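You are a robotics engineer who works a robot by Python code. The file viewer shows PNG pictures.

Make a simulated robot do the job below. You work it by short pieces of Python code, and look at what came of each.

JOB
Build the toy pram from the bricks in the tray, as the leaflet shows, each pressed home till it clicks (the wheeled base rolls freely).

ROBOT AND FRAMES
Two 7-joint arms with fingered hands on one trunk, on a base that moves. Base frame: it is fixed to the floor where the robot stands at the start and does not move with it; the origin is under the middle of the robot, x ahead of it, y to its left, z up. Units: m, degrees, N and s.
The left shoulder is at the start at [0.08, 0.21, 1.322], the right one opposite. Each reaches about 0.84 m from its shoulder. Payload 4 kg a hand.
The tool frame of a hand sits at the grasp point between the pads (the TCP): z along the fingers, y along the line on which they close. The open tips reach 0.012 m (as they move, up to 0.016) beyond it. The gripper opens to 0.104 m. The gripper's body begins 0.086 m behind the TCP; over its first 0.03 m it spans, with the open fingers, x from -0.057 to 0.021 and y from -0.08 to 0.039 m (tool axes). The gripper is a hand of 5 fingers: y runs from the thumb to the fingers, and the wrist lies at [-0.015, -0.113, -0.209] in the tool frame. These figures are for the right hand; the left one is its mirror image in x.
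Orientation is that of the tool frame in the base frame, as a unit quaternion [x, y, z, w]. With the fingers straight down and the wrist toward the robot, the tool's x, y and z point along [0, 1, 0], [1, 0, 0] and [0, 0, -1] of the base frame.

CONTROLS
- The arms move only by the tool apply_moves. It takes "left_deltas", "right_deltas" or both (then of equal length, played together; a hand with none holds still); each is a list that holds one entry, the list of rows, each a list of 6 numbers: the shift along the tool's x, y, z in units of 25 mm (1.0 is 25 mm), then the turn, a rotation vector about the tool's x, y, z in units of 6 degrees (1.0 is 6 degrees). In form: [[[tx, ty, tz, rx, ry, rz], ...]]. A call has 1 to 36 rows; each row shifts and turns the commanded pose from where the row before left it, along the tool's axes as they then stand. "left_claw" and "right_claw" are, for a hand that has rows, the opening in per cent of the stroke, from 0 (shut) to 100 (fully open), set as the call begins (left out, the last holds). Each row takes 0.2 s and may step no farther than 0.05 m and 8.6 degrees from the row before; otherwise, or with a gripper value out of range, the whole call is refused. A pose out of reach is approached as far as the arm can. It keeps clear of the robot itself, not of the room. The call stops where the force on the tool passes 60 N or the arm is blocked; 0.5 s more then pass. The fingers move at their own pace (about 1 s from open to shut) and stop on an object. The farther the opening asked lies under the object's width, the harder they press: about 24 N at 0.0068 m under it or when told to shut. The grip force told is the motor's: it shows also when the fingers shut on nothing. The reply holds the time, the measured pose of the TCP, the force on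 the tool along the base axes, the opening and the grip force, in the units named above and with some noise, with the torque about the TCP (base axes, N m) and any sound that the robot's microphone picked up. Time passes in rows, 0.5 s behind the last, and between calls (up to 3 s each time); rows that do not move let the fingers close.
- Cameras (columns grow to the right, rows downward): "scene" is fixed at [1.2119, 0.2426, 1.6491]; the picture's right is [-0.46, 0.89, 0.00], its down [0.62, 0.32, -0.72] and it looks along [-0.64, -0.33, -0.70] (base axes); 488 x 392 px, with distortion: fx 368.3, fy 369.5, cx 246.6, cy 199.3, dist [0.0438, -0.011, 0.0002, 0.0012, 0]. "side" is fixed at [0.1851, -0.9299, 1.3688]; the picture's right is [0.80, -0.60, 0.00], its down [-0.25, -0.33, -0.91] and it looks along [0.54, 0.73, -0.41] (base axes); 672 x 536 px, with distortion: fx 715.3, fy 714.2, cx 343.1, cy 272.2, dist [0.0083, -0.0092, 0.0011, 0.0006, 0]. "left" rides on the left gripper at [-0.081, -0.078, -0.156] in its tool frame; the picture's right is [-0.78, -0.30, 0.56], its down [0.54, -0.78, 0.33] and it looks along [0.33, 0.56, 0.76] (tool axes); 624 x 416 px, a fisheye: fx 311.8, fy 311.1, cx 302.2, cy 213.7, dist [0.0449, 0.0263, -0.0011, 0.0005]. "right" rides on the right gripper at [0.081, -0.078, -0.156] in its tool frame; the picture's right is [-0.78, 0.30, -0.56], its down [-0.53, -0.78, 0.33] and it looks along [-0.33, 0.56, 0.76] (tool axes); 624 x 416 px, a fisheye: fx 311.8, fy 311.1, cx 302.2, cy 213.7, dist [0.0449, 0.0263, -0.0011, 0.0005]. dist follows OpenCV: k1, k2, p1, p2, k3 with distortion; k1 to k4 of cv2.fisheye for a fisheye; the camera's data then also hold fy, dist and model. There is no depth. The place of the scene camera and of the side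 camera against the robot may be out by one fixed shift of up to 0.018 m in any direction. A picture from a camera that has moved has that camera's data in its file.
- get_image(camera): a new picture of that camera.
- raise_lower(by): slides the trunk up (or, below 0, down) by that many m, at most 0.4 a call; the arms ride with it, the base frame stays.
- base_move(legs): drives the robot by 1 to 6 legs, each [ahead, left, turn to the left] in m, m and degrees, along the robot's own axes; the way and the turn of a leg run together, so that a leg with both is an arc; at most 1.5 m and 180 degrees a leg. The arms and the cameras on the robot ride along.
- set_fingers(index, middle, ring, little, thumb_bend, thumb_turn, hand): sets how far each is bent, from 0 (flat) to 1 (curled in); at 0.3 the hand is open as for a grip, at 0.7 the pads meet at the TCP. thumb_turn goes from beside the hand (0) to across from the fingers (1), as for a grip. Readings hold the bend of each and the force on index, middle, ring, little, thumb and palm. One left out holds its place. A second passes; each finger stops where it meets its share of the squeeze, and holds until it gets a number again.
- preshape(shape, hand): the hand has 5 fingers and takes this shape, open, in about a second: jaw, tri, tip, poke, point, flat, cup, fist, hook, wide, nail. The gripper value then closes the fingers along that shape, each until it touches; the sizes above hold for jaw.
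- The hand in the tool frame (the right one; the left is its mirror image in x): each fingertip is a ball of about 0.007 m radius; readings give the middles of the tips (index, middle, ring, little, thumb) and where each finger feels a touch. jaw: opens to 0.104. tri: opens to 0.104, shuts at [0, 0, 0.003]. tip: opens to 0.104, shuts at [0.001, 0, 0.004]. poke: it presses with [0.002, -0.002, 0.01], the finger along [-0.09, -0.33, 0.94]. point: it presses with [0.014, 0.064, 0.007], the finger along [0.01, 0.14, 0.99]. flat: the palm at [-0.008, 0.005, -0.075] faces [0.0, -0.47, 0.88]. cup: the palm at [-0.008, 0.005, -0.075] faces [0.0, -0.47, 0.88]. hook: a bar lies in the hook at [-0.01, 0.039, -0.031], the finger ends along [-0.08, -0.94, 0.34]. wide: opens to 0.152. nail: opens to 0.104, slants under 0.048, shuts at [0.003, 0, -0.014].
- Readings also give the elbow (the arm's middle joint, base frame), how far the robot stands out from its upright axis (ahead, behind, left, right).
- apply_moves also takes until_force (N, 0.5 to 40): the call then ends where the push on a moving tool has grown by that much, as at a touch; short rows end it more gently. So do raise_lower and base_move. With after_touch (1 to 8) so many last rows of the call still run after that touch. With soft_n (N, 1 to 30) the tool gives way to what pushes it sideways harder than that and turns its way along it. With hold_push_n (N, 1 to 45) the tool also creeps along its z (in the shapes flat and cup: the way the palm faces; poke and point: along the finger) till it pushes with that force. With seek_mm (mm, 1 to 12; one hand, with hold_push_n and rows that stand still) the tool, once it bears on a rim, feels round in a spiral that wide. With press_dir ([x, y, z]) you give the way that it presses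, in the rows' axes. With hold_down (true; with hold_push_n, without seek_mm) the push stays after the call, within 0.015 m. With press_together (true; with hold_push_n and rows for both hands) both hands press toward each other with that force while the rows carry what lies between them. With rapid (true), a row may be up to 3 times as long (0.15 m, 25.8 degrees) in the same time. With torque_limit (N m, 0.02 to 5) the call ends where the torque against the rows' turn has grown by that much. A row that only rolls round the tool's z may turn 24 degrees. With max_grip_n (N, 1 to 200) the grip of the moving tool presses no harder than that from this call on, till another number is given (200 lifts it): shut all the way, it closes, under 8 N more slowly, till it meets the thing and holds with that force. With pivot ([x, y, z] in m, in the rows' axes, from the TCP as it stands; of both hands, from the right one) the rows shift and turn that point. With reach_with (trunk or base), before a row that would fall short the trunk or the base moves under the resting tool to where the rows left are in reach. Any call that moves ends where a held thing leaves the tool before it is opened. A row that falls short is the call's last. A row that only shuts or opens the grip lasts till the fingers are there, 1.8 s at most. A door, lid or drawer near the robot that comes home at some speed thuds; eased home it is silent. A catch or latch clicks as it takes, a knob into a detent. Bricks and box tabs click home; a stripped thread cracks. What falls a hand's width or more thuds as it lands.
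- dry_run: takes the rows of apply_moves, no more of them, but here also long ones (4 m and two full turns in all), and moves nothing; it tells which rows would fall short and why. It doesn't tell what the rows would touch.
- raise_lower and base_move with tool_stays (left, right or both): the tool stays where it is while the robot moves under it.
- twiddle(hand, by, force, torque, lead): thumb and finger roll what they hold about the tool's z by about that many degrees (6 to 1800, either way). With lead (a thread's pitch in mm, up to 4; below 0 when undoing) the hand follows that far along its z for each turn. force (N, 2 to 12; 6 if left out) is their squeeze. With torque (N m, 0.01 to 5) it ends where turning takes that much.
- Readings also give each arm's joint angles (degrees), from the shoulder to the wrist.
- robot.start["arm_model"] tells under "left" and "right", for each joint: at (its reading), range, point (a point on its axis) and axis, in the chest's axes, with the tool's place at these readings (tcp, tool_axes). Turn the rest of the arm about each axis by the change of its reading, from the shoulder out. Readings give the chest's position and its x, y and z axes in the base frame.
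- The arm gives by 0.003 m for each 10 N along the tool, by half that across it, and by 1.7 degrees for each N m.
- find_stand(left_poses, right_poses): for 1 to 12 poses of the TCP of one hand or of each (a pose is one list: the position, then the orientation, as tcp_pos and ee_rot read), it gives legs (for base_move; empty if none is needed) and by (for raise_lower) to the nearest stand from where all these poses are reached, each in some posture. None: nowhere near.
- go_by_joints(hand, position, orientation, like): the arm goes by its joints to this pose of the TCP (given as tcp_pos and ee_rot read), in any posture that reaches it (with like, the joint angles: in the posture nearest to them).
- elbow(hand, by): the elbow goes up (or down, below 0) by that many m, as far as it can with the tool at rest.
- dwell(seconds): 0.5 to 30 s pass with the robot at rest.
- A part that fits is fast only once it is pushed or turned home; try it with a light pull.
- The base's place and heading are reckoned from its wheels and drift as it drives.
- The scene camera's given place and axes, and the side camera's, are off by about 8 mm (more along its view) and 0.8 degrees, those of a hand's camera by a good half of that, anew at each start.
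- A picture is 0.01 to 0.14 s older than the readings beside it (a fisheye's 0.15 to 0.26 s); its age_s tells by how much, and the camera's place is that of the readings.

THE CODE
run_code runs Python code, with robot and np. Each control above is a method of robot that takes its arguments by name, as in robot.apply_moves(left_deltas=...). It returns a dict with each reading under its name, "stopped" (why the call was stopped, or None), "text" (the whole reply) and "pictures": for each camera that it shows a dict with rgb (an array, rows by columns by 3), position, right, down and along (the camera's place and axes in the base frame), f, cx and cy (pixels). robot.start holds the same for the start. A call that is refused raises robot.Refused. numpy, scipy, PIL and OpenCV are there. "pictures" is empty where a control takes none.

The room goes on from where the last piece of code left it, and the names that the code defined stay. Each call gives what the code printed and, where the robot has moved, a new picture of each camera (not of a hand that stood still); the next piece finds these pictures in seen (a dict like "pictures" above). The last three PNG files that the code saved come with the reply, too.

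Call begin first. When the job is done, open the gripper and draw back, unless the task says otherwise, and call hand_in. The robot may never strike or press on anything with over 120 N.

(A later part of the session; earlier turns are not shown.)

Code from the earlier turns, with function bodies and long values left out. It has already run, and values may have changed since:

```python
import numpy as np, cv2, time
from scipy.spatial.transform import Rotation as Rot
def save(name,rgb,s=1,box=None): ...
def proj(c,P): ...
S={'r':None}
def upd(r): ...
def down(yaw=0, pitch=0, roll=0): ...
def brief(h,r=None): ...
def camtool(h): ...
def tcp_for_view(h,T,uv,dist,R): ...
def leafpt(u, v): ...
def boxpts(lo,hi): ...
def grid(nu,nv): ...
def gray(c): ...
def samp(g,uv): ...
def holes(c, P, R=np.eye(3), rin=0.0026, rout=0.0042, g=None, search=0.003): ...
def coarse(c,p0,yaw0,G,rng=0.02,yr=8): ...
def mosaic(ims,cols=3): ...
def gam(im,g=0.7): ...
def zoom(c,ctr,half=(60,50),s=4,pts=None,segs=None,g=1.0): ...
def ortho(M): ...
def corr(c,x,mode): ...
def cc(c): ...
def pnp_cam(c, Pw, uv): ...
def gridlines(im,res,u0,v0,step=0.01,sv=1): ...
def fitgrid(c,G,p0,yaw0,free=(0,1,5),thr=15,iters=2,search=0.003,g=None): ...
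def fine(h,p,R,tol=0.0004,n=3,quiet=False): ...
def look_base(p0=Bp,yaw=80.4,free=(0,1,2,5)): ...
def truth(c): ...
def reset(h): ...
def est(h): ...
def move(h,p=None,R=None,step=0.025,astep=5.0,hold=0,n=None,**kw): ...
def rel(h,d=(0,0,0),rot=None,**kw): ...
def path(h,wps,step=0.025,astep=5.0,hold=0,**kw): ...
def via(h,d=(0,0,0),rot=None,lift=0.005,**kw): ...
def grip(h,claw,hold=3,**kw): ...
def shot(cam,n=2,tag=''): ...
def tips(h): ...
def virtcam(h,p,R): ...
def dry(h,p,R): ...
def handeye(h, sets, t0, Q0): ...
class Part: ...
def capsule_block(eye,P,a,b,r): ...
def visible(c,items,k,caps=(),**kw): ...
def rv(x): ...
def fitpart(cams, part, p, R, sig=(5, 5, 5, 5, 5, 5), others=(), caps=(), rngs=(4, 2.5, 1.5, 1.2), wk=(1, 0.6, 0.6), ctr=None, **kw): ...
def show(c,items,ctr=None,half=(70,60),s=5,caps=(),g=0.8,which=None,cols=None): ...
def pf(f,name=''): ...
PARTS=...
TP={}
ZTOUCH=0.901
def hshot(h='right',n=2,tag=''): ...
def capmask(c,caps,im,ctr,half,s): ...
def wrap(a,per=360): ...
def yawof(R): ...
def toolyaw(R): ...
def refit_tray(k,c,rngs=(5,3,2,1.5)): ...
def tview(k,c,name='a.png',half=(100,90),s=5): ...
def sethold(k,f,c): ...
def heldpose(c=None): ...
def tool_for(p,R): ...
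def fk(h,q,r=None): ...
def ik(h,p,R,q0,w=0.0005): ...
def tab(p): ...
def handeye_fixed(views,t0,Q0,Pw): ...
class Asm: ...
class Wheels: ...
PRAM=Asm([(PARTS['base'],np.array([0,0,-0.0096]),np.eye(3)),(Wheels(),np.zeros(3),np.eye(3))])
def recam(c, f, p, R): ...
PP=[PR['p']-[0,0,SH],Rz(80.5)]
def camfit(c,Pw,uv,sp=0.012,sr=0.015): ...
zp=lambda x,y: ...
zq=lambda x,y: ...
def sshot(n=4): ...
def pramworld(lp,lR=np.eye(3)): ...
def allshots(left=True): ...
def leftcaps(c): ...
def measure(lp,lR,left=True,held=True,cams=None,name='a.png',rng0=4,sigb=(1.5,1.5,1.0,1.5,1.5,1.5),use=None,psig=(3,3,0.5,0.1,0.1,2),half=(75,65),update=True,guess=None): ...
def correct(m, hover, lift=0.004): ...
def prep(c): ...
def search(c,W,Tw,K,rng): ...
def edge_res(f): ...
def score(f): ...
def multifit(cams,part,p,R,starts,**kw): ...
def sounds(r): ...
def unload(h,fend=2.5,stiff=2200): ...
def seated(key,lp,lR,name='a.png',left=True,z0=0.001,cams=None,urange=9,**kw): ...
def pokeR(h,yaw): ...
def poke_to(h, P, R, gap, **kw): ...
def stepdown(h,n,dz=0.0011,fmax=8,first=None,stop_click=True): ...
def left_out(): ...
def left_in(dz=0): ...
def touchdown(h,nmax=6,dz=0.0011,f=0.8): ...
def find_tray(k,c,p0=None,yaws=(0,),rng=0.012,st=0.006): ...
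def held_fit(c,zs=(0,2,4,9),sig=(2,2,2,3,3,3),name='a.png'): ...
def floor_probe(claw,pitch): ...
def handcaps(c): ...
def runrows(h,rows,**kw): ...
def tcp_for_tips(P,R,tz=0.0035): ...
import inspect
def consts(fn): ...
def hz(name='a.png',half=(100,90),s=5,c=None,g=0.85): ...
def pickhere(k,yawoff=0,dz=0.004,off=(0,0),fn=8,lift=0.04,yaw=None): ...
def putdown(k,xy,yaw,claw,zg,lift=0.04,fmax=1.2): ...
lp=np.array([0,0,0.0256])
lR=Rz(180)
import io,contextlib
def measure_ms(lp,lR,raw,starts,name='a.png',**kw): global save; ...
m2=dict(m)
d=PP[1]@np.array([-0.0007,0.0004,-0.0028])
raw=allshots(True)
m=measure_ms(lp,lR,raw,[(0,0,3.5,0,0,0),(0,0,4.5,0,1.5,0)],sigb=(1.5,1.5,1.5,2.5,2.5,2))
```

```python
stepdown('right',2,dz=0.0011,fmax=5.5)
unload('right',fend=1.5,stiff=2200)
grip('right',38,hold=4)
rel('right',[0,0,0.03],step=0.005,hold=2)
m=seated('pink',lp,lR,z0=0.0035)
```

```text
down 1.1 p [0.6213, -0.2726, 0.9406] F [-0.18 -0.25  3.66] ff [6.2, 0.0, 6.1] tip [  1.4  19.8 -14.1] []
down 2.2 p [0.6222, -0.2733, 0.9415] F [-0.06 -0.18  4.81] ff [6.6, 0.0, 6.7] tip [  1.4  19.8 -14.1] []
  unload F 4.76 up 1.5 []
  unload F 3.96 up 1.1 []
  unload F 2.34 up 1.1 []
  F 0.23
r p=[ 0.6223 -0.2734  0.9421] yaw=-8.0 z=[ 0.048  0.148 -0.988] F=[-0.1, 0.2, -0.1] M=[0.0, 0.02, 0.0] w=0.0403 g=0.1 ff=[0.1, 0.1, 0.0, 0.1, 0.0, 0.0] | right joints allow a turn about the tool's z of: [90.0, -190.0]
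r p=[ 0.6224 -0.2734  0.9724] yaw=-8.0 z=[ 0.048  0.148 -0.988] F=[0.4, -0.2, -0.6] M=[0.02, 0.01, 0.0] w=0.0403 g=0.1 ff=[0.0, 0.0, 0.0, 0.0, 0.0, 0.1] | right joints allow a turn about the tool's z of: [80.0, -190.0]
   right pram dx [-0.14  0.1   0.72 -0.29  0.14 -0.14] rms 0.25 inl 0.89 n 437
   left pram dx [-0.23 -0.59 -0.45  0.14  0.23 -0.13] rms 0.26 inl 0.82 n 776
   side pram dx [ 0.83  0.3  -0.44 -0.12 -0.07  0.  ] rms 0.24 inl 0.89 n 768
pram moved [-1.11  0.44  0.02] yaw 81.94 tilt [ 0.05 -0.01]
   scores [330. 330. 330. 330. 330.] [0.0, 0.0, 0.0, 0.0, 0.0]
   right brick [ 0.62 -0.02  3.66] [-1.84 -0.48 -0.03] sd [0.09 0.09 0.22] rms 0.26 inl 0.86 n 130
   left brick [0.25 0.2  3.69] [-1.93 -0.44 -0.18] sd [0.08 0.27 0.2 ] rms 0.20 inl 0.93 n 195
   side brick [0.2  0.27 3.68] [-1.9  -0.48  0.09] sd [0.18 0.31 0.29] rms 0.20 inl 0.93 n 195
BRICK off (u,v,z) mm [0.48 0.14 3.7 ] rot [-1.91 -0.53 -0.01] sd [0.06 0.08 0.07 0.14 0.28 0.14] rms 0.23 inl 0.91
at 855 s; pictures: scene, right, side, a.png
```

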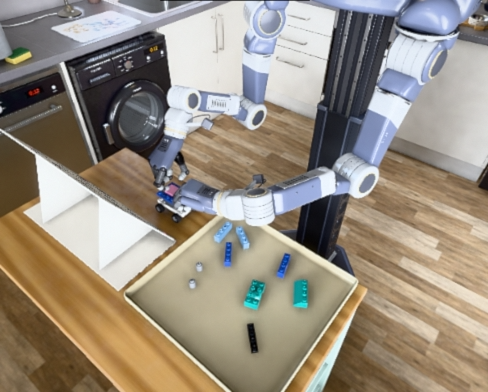

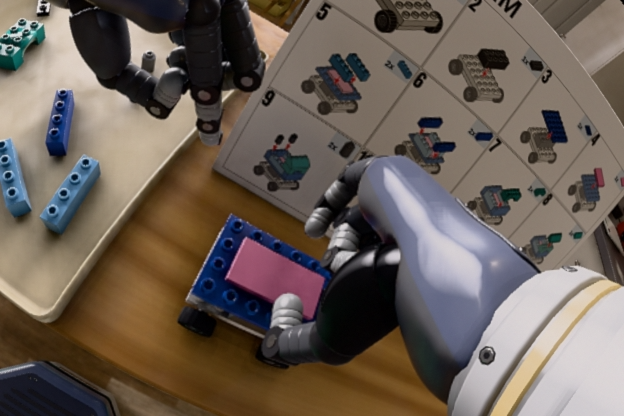

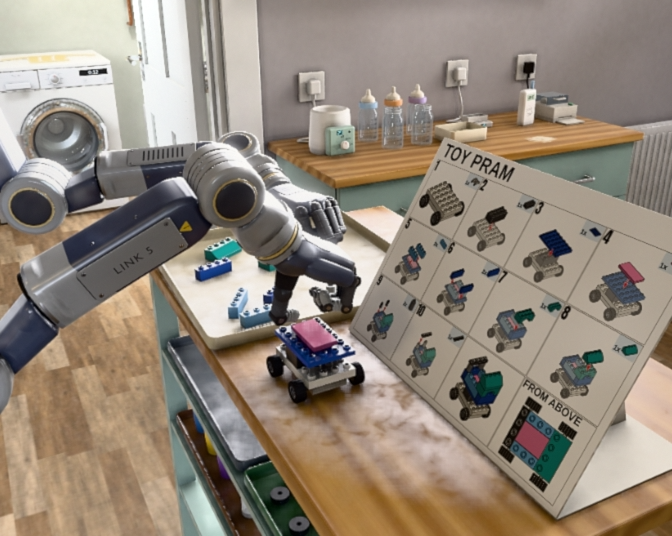

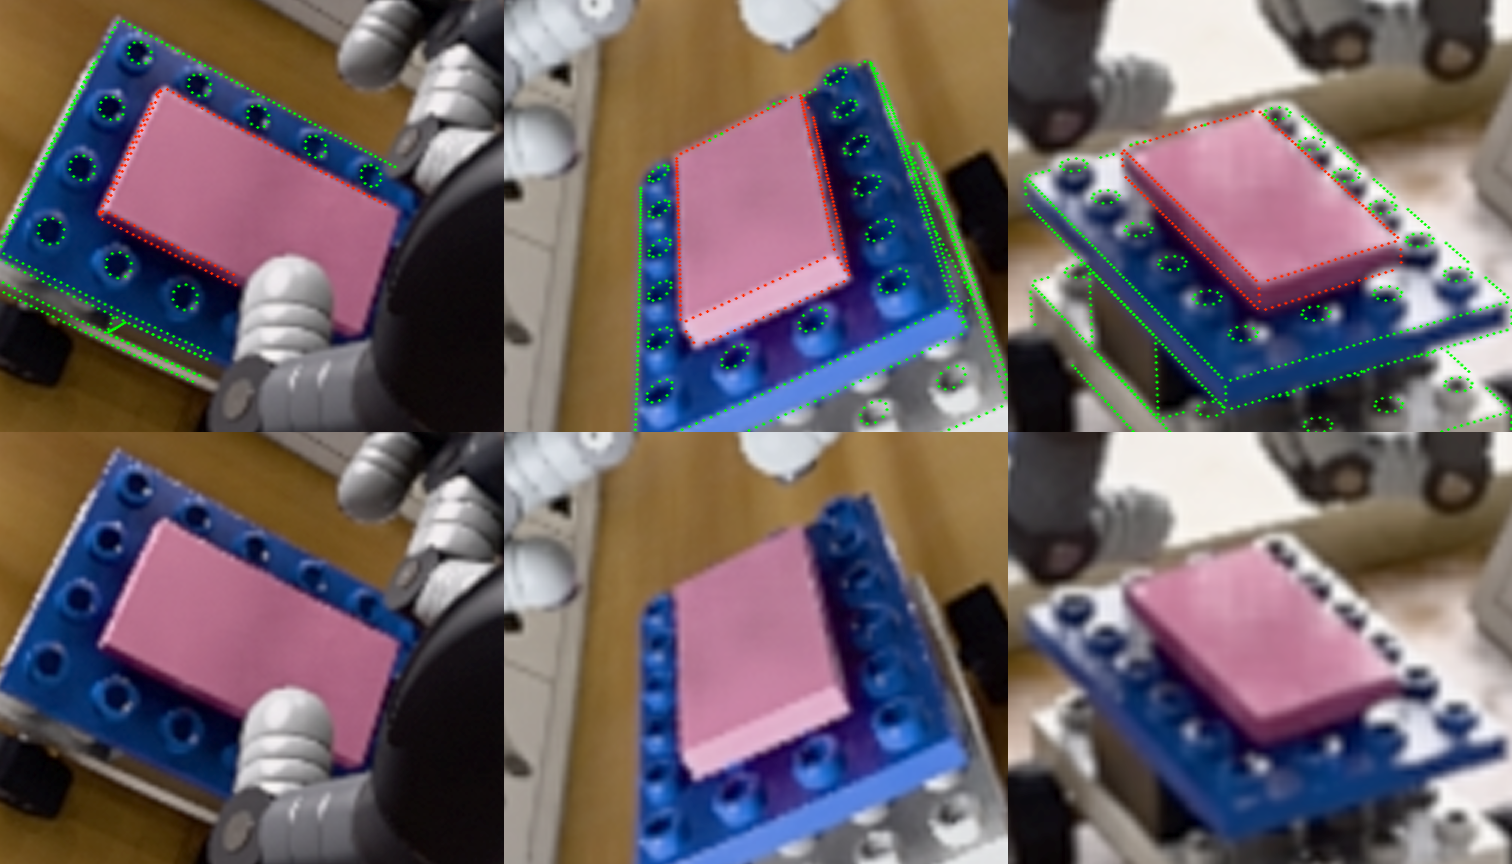

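```python
rel('right',[0,0,0.025],step=0.012)
upd(robot.preshape(shape='poke',hand='right'))
Rp=pokeR('right',yawof(PP[1])-90)
Pt,_=pramworld(np.array([0.0003,-0.001,0.0256+0.0064+0.0037]))
poke_to('right',Pt,Rp,0.02,hold=1,max_grip_n=200)
poke_to('right',Pt,Rp,0.004,step=0.004,hold=3)
print((PP[1].T@(tips('right')[0]-PP[0])*1000).round(1))
cl=shot('left'); cs=sshot()
T0=tips('right')[0]
save('a.png',mosaic([zoom(cl,np.array(proj(cl,Pt)).reshape(-1),(60,54),6,pts=proj(cl,np.array([T0,Pt]))),zoom(cs,np.array(proj(cs,Pt)).reshape(-1),(40,36),9,pts=proj(cs,np.array([T0,Pt])))],2))
```

```text
r p=[ 0.6225 -0.2737  0.9955] yaw=-8.2 z=[ 0.049  0.148 -0.988] F=[0.2, 0.4, -0.2] M=[0.02, 0.02, -0.02] w=0.0403 g=0.2 ff=[0.1, 0.0, 0.0, 0.0, 0.0, 0.0] | right joints allow a turn about the tool's z of: [70.0, -200.0]
r p=[ 0.6161 -0.274   0.9812] yaw=-8.7 z=[ 0.342  0.039 -0.939] F=[-0.2, 0.6, -0.3] M=[-0.03, -0.03, 0.02] w=0.0002 g=0.0 ff=[0.0, 0.0, 0.1, 0.1, 0.0, 0.0] | right joints allow a turn about the tool's z of: [100.0, -240.0]
r p=[ 0.6217 -0.2729  0.9638] yaw=-8.6 z=[ 0.34   0.041 -0.939] F=[-0.1, 0.1, -1.0] M=[0.0, 0.01, 0.0] w=0.0002 g=0.1 ff=[0.0, 0.1, 0.0, 0.1, 0.1, 0.0] | right joints allow a turn about the tool's z of: [100.0, -240.0]
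[ 1.6  0.4 44.2]
at 862 s; pictures: scene, right, side, a.png
```

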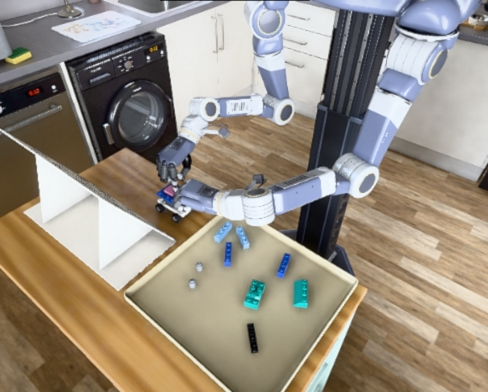

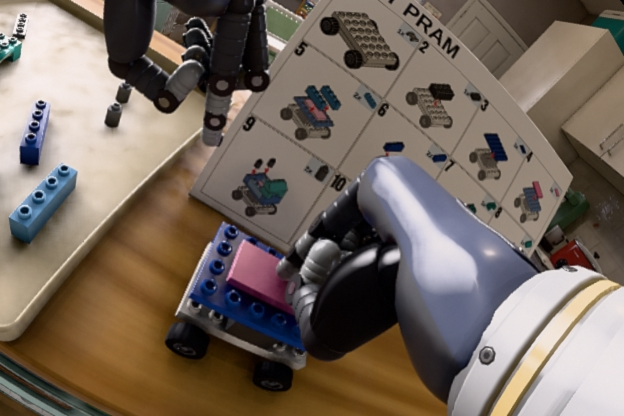

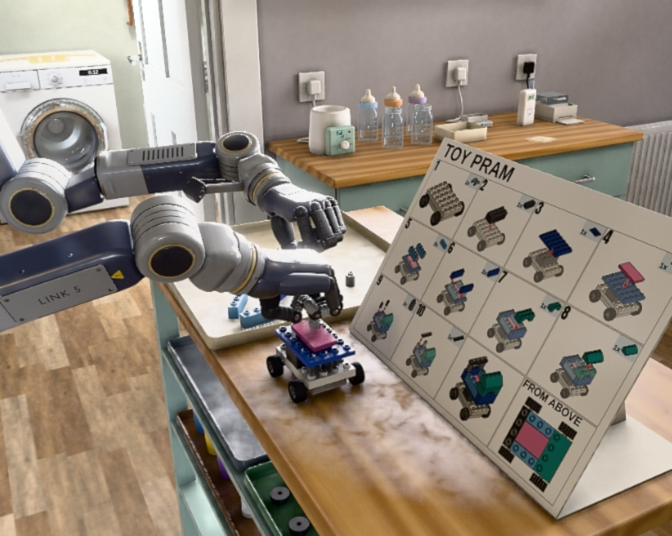

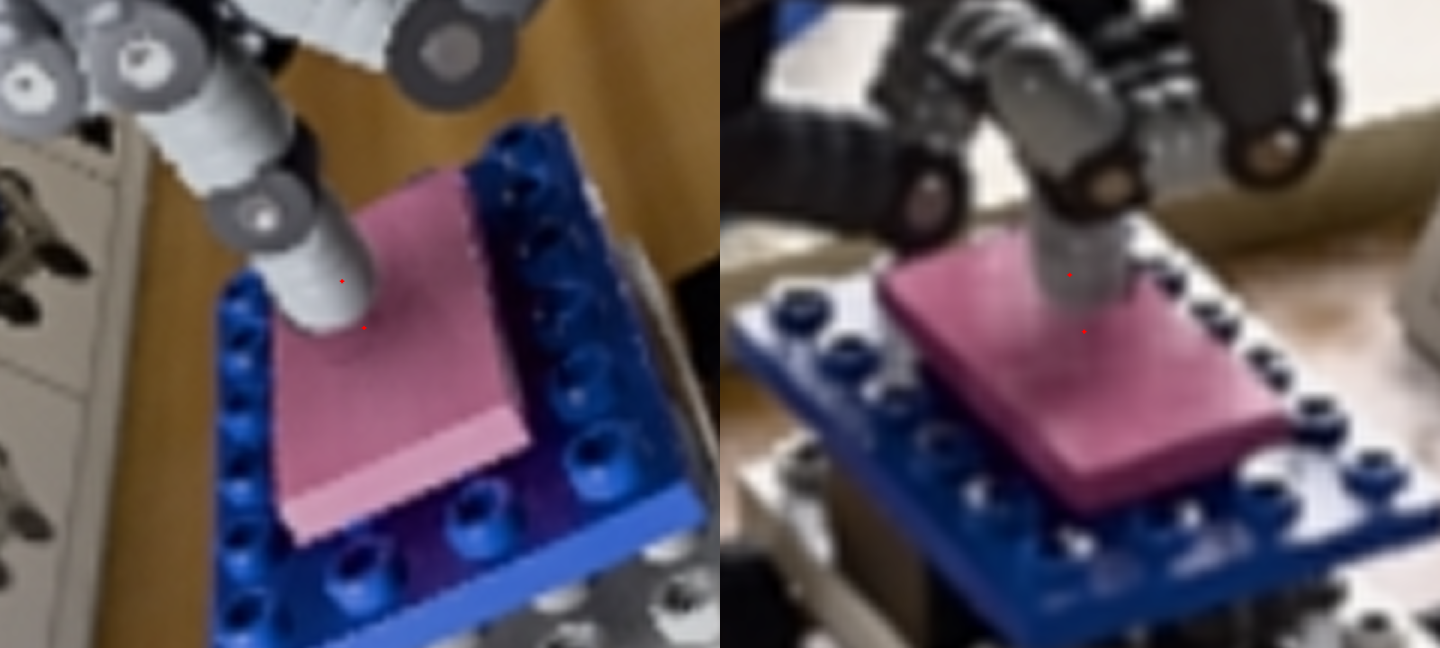

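```python
stepdown('right',22,dz=0.0012,fmax=24)
print(S['r'].get('right_touch'))
```

```text
down 1.2 p [0.6221, -0.2724, 0.9642] F [ 0.26 -0.34  0.  ] ff [0.0, 0.1, 0.0] tip [ 1.3 -0.7  3.1] []
down 2.4 p [0.6224, -0.2747, 0.9625] F [0.04 0.23 0.36] ff [0.1, 0.1, 0.0] tip [ 1.3 -0.7  3.1] []
down 3.6 p [0.6223, -0.2731, 0.9629] F [-0.11  0.31 -0.02] ff [0.0, 0.0, 0.0] tip [ 1.3 -0.7  3.1] []
down 4.8 p [0.623, -0.2741, 0.9604] F [ 0.41 -0.22  1.15] ff [0.9, 0.1, 0.0] tip [ 1.3 -0.7  3.1] []
down 6.0 p [0.6228, -0.2745, 0.9602] F [-0.24 -0.08  2.29] ff [3.2, 0.1, 0.0] tip [2.2 1.1 3. ] []
down 7.2 p [0.6229, -0.2741, 0.96] F [-1.18  0.31  5.04] ff [4.9, 0.1, 0.0] tip [2.2 1.1 3. ] []
down 8.4 p [0.6222, -0.2731, 0.961] F [-0.88  0.17  6.75] ff [6.3, 0.0, 0.1] tip [2.2 1.1 3. ] []
down 9.6 p [0.6239, -0.2746, 0.9589] F [1.24 0.04 7.03] ff [7.2, 0.0, 0.0] tip [ 2.2 -0.5  2.9] []
down 10.8 p [0.6217, -0.274, 0.9602] F [ 0.65 -0.16  8.21] ff [8.8, 0.0, 0.0] tip [2.3 1.  2.7] []
down 12.0 p [0.6236, -0.2739, 0.9591] F [-0.22  0.07 10.69] ff [10.8, 0.0, 0.0] tip [2.3 1.  2.7] []
down 13.2 p [0.6234, -0.2737, 0.9588] F [0.16 0.08 9.74] ff [9.9, 0.0, 0.0] tip [2.3 1.  2.7] []
down 14.4 p [0.6237, -0.2734, 0.9588] F [ 0.58 -0.39 11.07] ff [11.6, 0.0, 0.0] tip [2.3 1.  2.7] []
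down 15.6 p [0.6234, -0.2741, 0.9577] F [ 2.51 -0.19 12.09] ff [13.2, 0.1, 0.1] tip [1.1 0.3 3.3] []
down 16.8 p [0.6234, -0.2738, 0.9579] F [ 1.84 -0.24 14.3 ] ff [15.0, 0.1, 0.0] tip [1.1 0.3 3.3] []
down 18.0 p [0.6235, -0.2742, 0.9574] F [ 2.95 -0.74 15.25] ff [15.4, 0.0, 0.1] tip [1.1 0.3 3.3] []
down 19.2 p [0.6227, -0.2746, 0.9571] F [ 2.21 -0.27 17.23] ff [17.5, 0.0, 0.1] tip [1.1 0.3 3.3] []
down 20.4 p [0.6228, -0.2737, 0.9562] F [-1.33  0.33 18.61] ff [18.5, 0.1, 0.1] tip [1.6 2.3 3.4] []
down 21.6 p [0.6226, -0.2735, 0.9561] F [-3.24  0.4  21.02] ff [20.2, 0.1, 0.0] tip [2.5 1.9 3.2] []
down 22.8 p [0.6219, -0.2744, 0.9569] F [-3.72  0.63 22.38] ff [21.6, 0.1, 0.0] tip [1.6 2.6 3.8] []
down 24.0 p [0.6221, -0.2741, 0.9562] F [-3.97  0.45 23.62] ff [23.0, 0.1, 0.0] tip [1.6 2.6 3.8] []
down 25.2 p [0.6216, -0.2738, 0.9561] F [-4.44 -0.01 25.84] ff [24.8, 0.1, 0.0] tip [1.6 2.6 3.8] []
[[-0.0002, 0.003, 0.0076], None, None, None, None]
at 880 s; pictures: scene, right, side
```

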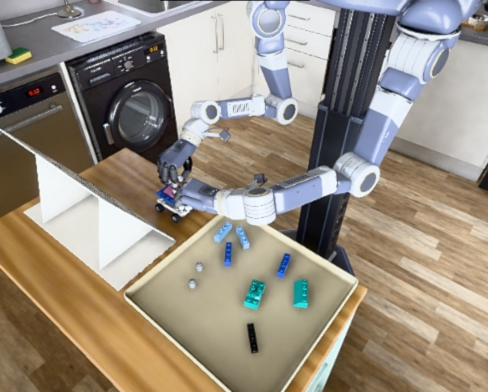

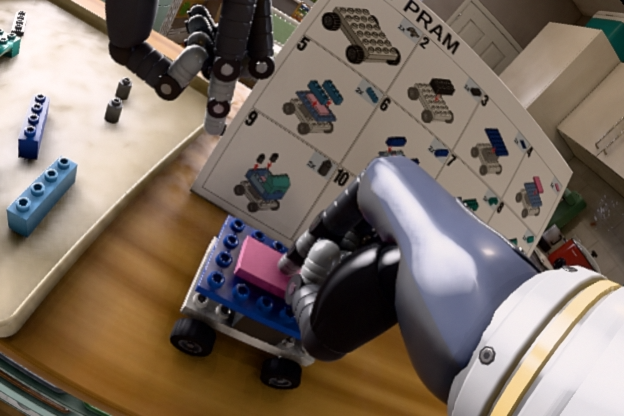

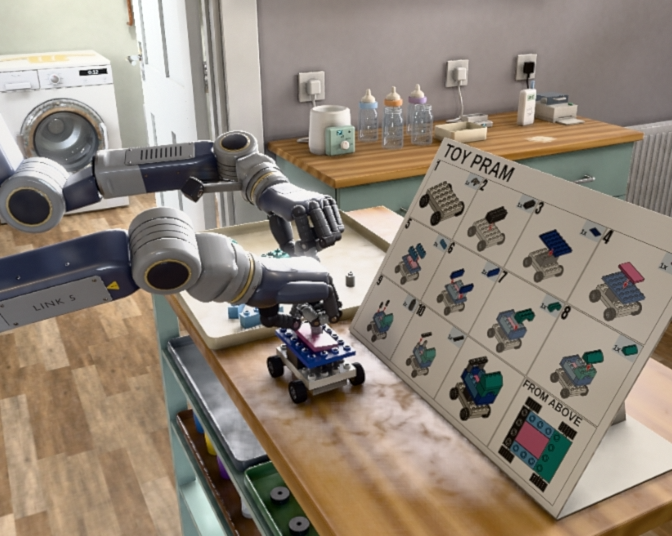

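```python
brief('right')
m=seated('pink',lp,lR,z0=0.001)
print((PP[1].T@(tips('right')[0]-PP[0])*1000).round(1))
```

```text
r p=[ 0.6216 -0.2738  0.9561] yaw=-9.2 z=[ 0.362  0.038 -0.931] F=[-4.1, 0.8, 26.5] M=[0.04, -0.11, -0.02] w=0.0002 g=0.1 ff=[24.8, 0.1, 0.0, 0.0, 0.0, 0.0] | right joints allow a turn about the tool's z of: [110.0, -270.0]
   right pram dx [-0.25  0.15 -0.07 -0.02  0.32 -0.12] rms 0.31 inl 0.77 n 647
   left pram dx [ 0.87 -1.97 -1.52  0.13  0.13 -0.09] rms 0.26 inl 0.82 n 757
   side pram dx [ 0.37  0.2  -0.41 -0.05 -0.03 -0.18] rms 0.24 inl 0.89 n 760
pram moved [-0.93 -0.21 -0.04] yaw 82.10 tilt [ 0.   -0.04]
   scores [270. 270. 270. 270. 269.] [0.0, 0.0, 0.0, 0.0, 0.1]
   right brick [-0.24 -0.19  1.43] [ 7.68 -0.41  0.26] sd [0.18 0.1  0.32] rms 0.19 inl 0.93 n 113
   left brick [-0.38 -0.29  1.4 ] [ 7.68 -0.43  0.35] sd [0.08 0.29 0.21] rms 0.23 inl 0.93 n 167
   side brick [0.27 0.15 1.45] [ 7.69 -0.33  0.58] sd [0.18 0.36 0.37] rms 0.21 inl 0.84 n 171
BRICK off (u,v,z) mm [-0.24 -0.16  1.44] rot [ 7.67 -0.41  0.23] sd [0.08 0.08 0.09 0.17 0.22 0.17] rms 0.24 inl 0.91
[ 1.9 -2.7 37. ]
at 881 s; pictures: scene, side, a.png
```

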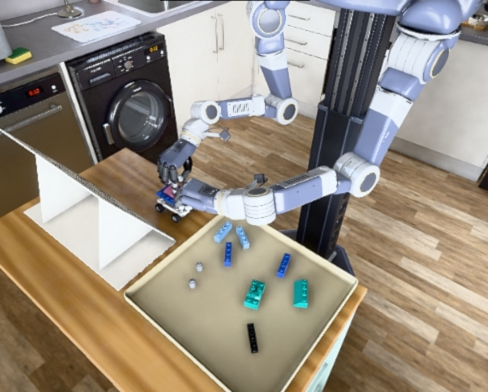

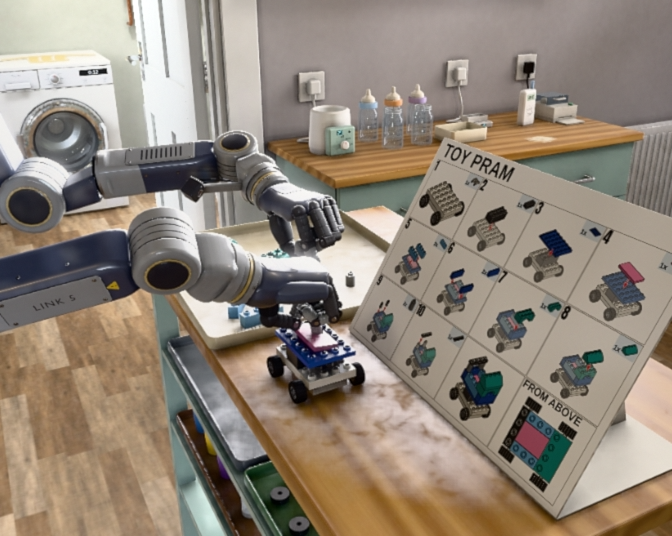

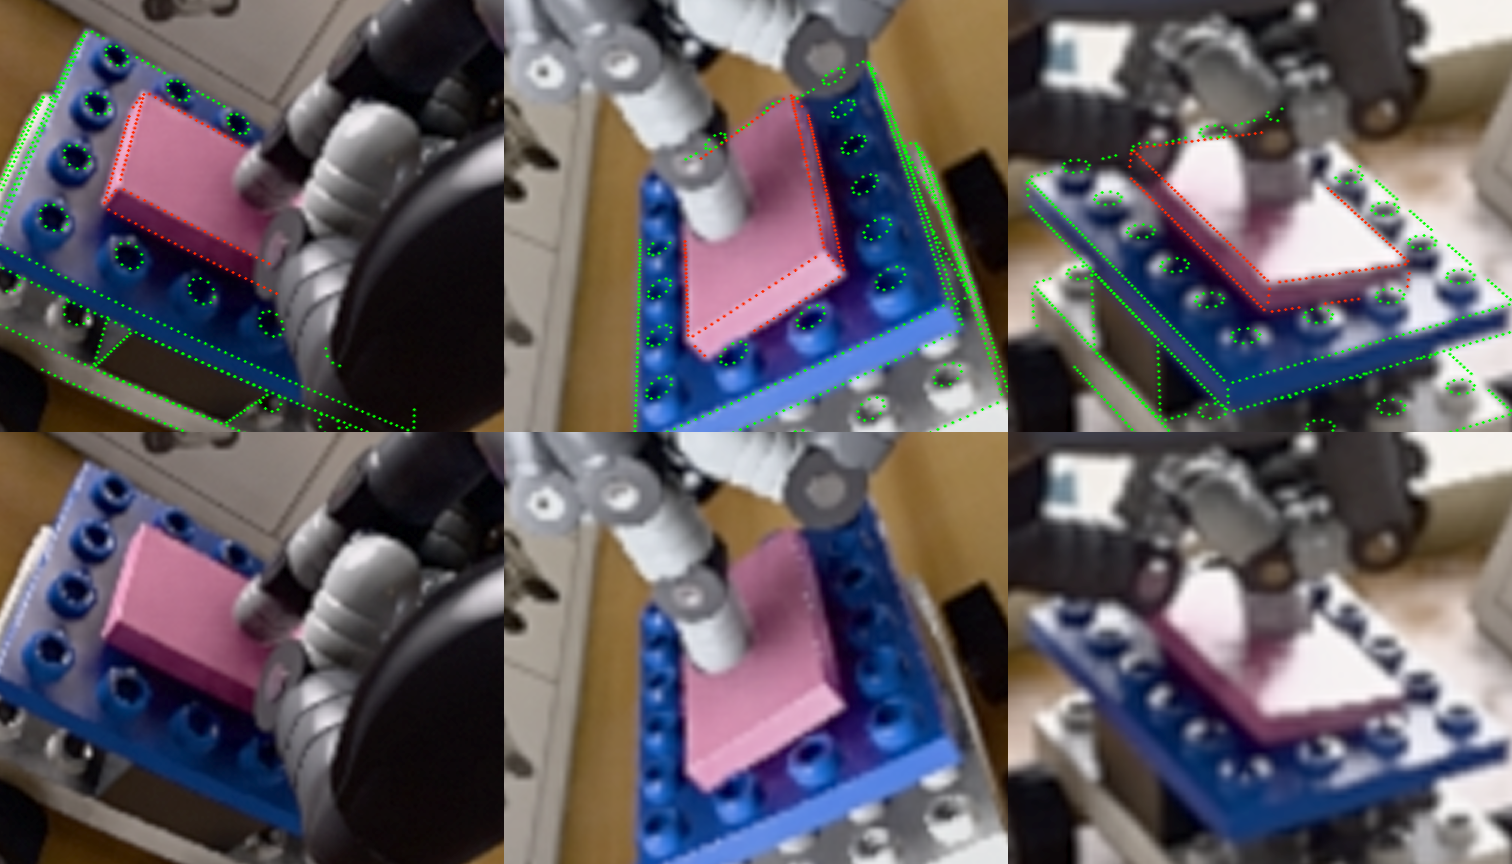

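```python
unload('right',fend=1.5,stiff=1400)
rel('right',[0,0,0.008],step=0.004,hold=2)
m=seated('pink',lp,lR,z0=0.002)
print((PP[1].T@(tips('right')[0]-PP[0])*1000).round(1))
```

```text
unload F 25.33 up 14.8 []
  unload F 5.23 up 2.6 []
  F 1.49
r p=[ 0.6227 -0.274   0.9653] yaw=-9.0 z=[ 0.337  0.045 -0.941] F=[-0.1, -0.9, 0.1] M=[0.01, -0.02, -0.01] w=0.0002 g=0.0 ff=[0.0, 0.1, 0.1, 0.0, 0.0, 0.1] | right joints allow a turn about the tool's z of: [100.0, -240.0]
   right pram dx [ 0.08  0.18 -0.04  0.04  0.33 -0.04] rms 0.28 inl 0.81 n 663
   left pram dx [-0.35 -0.86 -0.55  0.13  0.24 -0.28] rms 0.25 inl 0.84 n 756
   side pram dx [ 0.7   0.24 -0.4  -0.11 -0.05 -0.11] rms 0.25 inl 0.88 n 757
pram moved [-0.25  0.39  0.02] yaw 82.09 tilt [ 0.06 -0.05]
   scores [314. 314. 315. 315. 316.] [0.1, 0.0, 0.0, 0.0, 0.0]
   right brick [-0.1  -0.11  1.61] [ 7.22 -0.34  0.25] sd [0.14 0.09 0.25] rms 0.21 inl 0.96 n 136
   left brick [-0.16 -0.09  1.63] [ 7.13 -0.32  0.38] sd [0.07 0.29 0.19] rms 0.19 inl 0.96 n 168
   side brick [0.37 0.31 1.63] [ 7.25 -0.35  0.37] sd [0.18 0.35 0.34] rms 0.21 inl 0.91 n 174
BRICK off (u,v,z) mm [-0.09 -0.03  1.63] rot [ 7.19 -0.36  0.26] sd [0.07 0.08 0.09 0.17 0.23 0.15] rms 0.23 inl 0.94
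[ 2.3 -2.3 46.4]
at 888 s; pictures: scene, right, side, a.png
```

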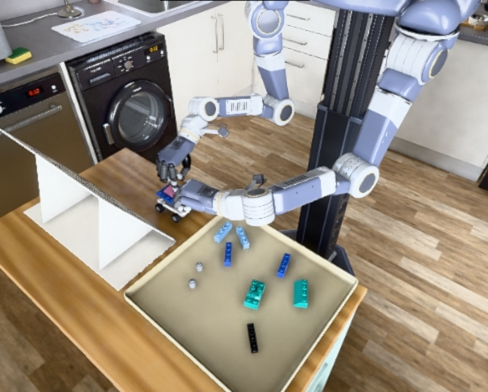

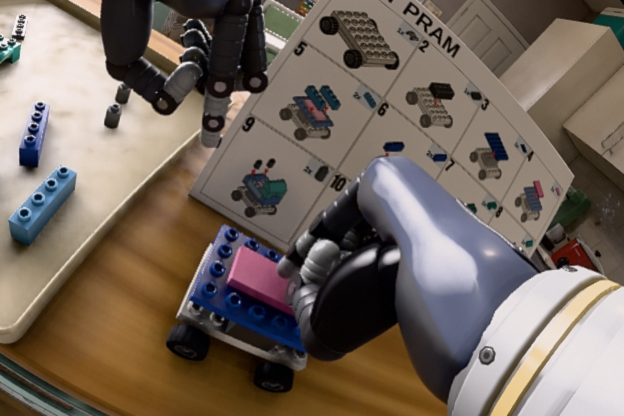

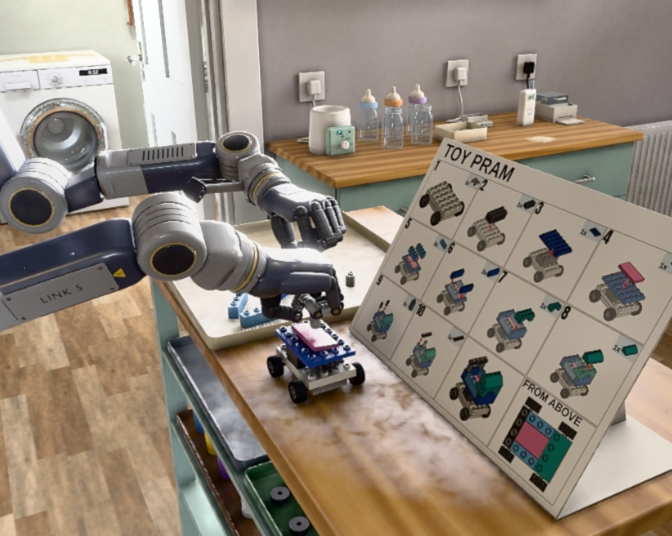

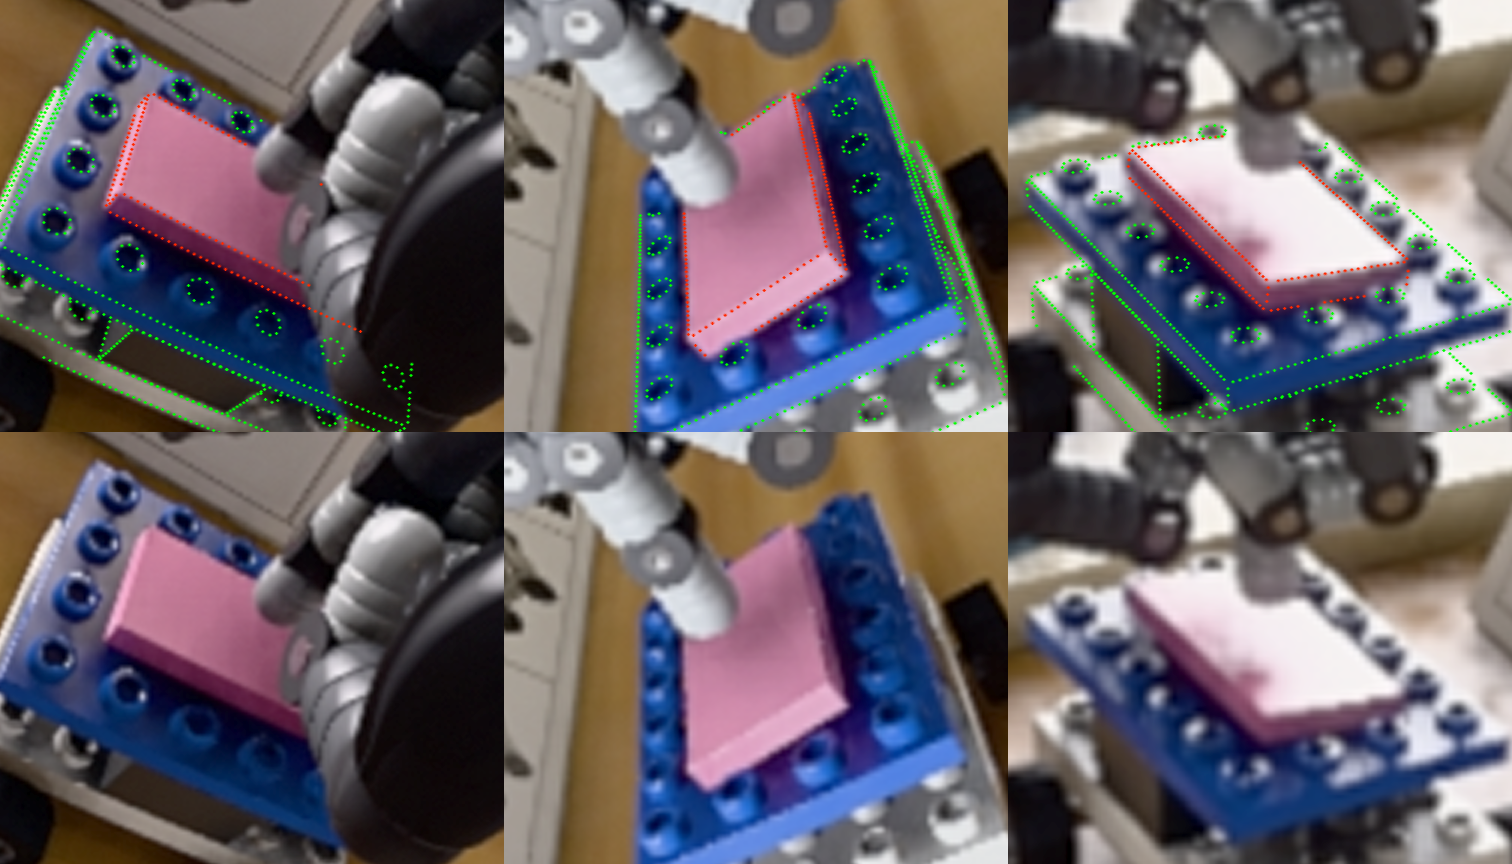

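```python
rel('right',PP[1]@np.array([-0.002,0.011,0]),step=0.006,hold=2)
print((PP[1].T@(tips('right')[0]-PP[0])*1000).round(1))
stepdown('right',18,dz=0.0016,fmax=24,first=0.004)
print(S['r'].get('right_touch'))
m=seated('pink',lp,lR,z0=0.0005)
```

```text
r p=[ 0.6112 -0.2748  0.9653] yaw=-9.0 z=[ 0.337  0.042 -0.941] F=[0.6, 0.3, 0.3] M=[0.05, -0.01, 0.01] w=0.0002 g=0.0 ff=[0.0, 0.1, 0.0, 0.1, 0.0, 0.0] | right joints allow a turn about the tool's z of: [100.0, -270.0]
[-0.2  8.9 46.5]
down 4.0 p [0.6128, -0.2751, 0.9606] F [-0.29 -0.23  0.26] ff [0.0, 0.0, 0.0] tip [2.2 1.3 3. ] []
down 5.6 p [0.6116, -0.2739, 0.9611] F [-0.03  0.    0.06] ff [0.5, 0.0, 0.0] tip [2.2 1.3 3. ] []
down 7.2 p [0.6131, -0.2737, 0.9601] F [0.19 0.14 1.89] ff [2.2, 0.1, 0.1] tip [2.2 1.3 3. ] []
down 8.8 p [0.6111, -0.2732, 0.9603] F [-0.15  0.09  4.97] ff [5.6, 0.0, 0.0] tip [2.8 0.1 2.8] []
down 10.4 p [0.6113, -0.2727, 0.9602] F [-0.68  0.41  7.26] ff [7.2, 0.0, 0.1] tip [2.8 0.1 2.8] []
down 12.0 p [0.6108, -0.2728, 0.9601] F [-0.33 -0.2   9.07] ff [8.7, 0.1, 0.0] tip [1.1 0.6 2. ] []
down 13.6 p [0.6129, -0.2745, 0.96] F [-0.54  0.16 11.97] ff [12.2, 0.1, 0.0] tip [1.1 0.6 2. ] []
down 15.2 p [0.6118, -0.2736, 0.957] F [-1.28 -0.23 13.56] ff [13.0, 0.0, 0.0] tip [ 2.4 -1.2  3. ] []
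down 16.8 p [0.6118, -0.2732, 0.9567] F [-2.21  0.35 14.78] ff [15.2, 0.0, 0.0] tip [1.8 0.6 2.7] []
down 18.4 p [0.6112, -0.2737, 0.9579] F [-2.67  0.4  16.3 ] ff [15.9, 0.0, 0.0] tip [1.8 0.6 2.7] []
down 20.0 p [0.6116, -0.274, 0.9577] F [-2.57  0.65 18.46] ff [18.3, 0.0, 0.0] tip [ 1.9 -0.5  2.9] ['heard: click']
[[0.0022, 0.0019, 0.0095], None, None, None, None]
   right pram dx [-1.33  0.37  1.67 -0.12  0.33 -0.04] rms 0.33 inl 0.78 n 640
   left pram dx [ 0.48 -1.52 -1.21  0.16  0.29 -0.14] rms 0.25 inl 0.84 n 781
   side pram dx [ 0.22  0.27 -0.41 -0.06 -0.04 -0.01] rms 0.24 inl 0.88 n 765
pram moved [ 0.75 -0.24 -0.05] yaw 82.03 tilt [ 0.01 -0.04]
   scores [191. 204. 207. 208. 209.] [0.2, 0.2, 0.2, 0.1, 0.0]
   right brick [-0.81 -0.28 -0.13] [ 0.05 -0.27  0.42] sd [0.21 0.11 0.38] rms 0.27 inl 0.85 n 109
   left brick [-0.47 -0.17 -0.18] [ 0.01 -0.31 -0.11] sd [0.09 0.3  0.24] rms 0.23 inl 0.85 n 144
   side brick [ 0.18  0.13 -0.12] [ 0.02 -0.18 -0.08] sd [0.19 0.35 0.36] rms 0.23 inl 0.87 n 153
BRICK off (u,v,z) mm [-0.54 -0.06 -0.14] rot [ 0.02 -0.24 -0.21] sd [0.1  0.1  0.12 0.24 0.26 0.2 ] rms 0.27 inl 0.82
at 899 s; pictures: scene, right, side, a.png
```

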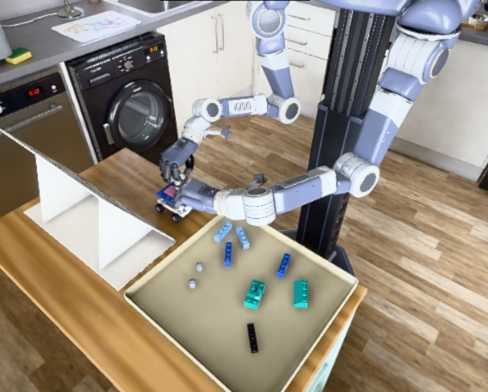

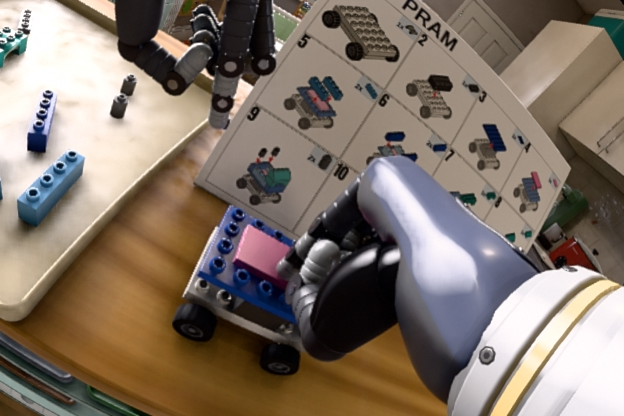

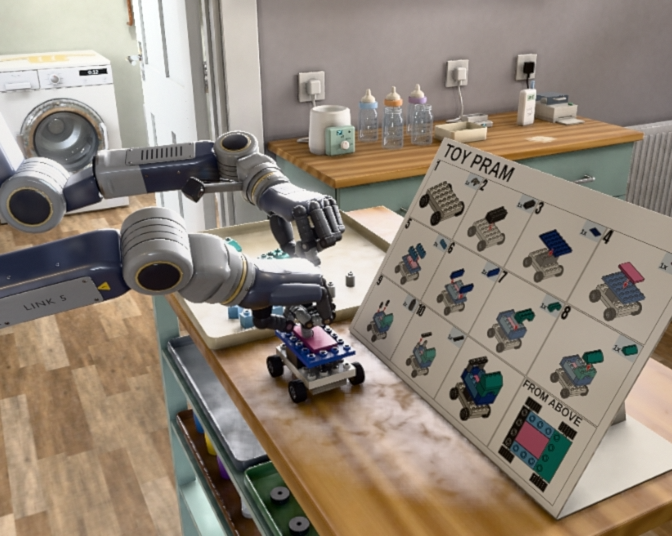

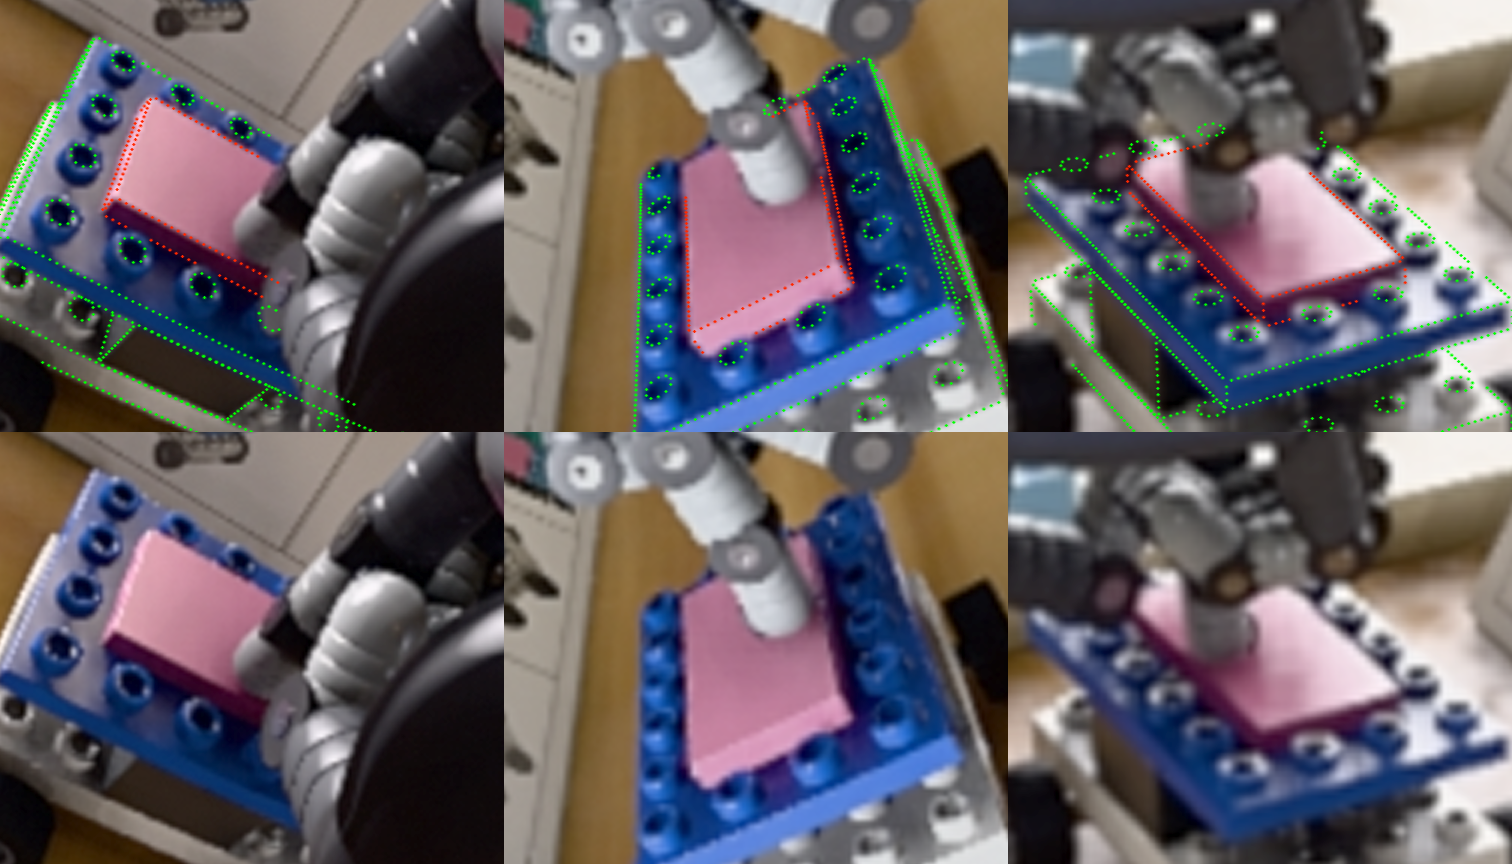

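```python
unload('right',fend=1.5,stiff=1400)
rel('right',[0,0,0.04],step=0.008,hold=1)
PRAM.items.append((PARTS['pink'],lp.copy(),lR.copy()))
left_out()
rel('right',[0,0,0.01],step=0.01)
upd(robot.preshape(shape='tri',hand='right'))
f=TP['lightA']; y=yawof(f['R'])-90; R=down(y)
P=np.r_[f['p'][:2],ZTOUCH+0.007]
print(y,dry('right',P,R))
p0,R0=est('right')
path('right',[(np.r_[p0[:2],1.02],down(-15)),(np.r_[P[:2],1.0],R),(P+[0,0,0.035],R,0.012)],step=0.025,astep=6,hold=3,claw=27,max_grip_n=200)
c=hshot(); f=find_tray('lightA',c,rng=0.003,st=0.003); tview('lightA',c)
for k in ('lightB','blueB'): refit_tray(k,c)
```

```text
unload F 17.94 up 10.3 []
  unload F 2.3 up 1.1 []
  F 0.6
r p=[ 0.6118 -0.2733  0.9957] yaw=-8.9 z=[ 0.338  0.043 -0.94 ] F=[-0.3, 0.2, 0.1] M=[0.01, -0.01, -0.03] w=0.0002 g=0.0 ff=[0.1, 0.0, 0.0, 0.0, 0.0, 0.0] | right joints allow a turn about the tool's z of: [90.0, -240.0]
left elbow [0.3771, 0.2441, 1.0344] [39.3, 19.9, 22.0, 98.7, 61.6, -70.5, -57.5]
r p=[ 0.6135 -0.2737  1.0065] yaw=-8.9 z=[ 0.338  0.043 -0.94 ] F=[0.3, 0.2, -0.1] M=[-0.03, -0.01, -0.01] w=0.0002 g=0.1 ff=[0.0, 0.1, 0.1, 0.0, 0.0, 0.0] | right joints allow a turn about the tool's z of: [90.0, -240.0]
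-42.72089665915089 every row is in reach
r p=[ 0.6391 -0.048   0.9446] yaw=-42.6 z=[-0.004 -0.002 -1.   ] F=[0.0, 0.4, 0.1] M=[0.0, 0.0, 0.02] w=0.0283 g=0.0 ff=[0.0, 0.1, 0.1, 0.1, 0.0, 0.1] | right joints allow a turn about the tool's z of: [120.0, -250.0]
lightA p [ 0.6396 -0.0486  0.8878] yaw 47.30 tilt [ 0. -0.] sd [0.08 0.18 0.35 0.   0.   0.19] rms 0.29 inl 0.85 n 183
lightB p [ 0.6478 -0.1045  0.8881] yaw -1.93 tilt [0. 0.] sd [0.42 0.41 0.4  0.   0.   0.98] rms 0.22 inl 0.94 n 34
blueB p [ 0.7074 -0.054   0.8876] yaw 27.02 tilt [0. 0.] sd [0.13 0.18 0.3  0.   0.   0.2 ] rms 0.23 inl 0.89 n 200
at 917 s; pictures: scene, right, left, side, a.png
```

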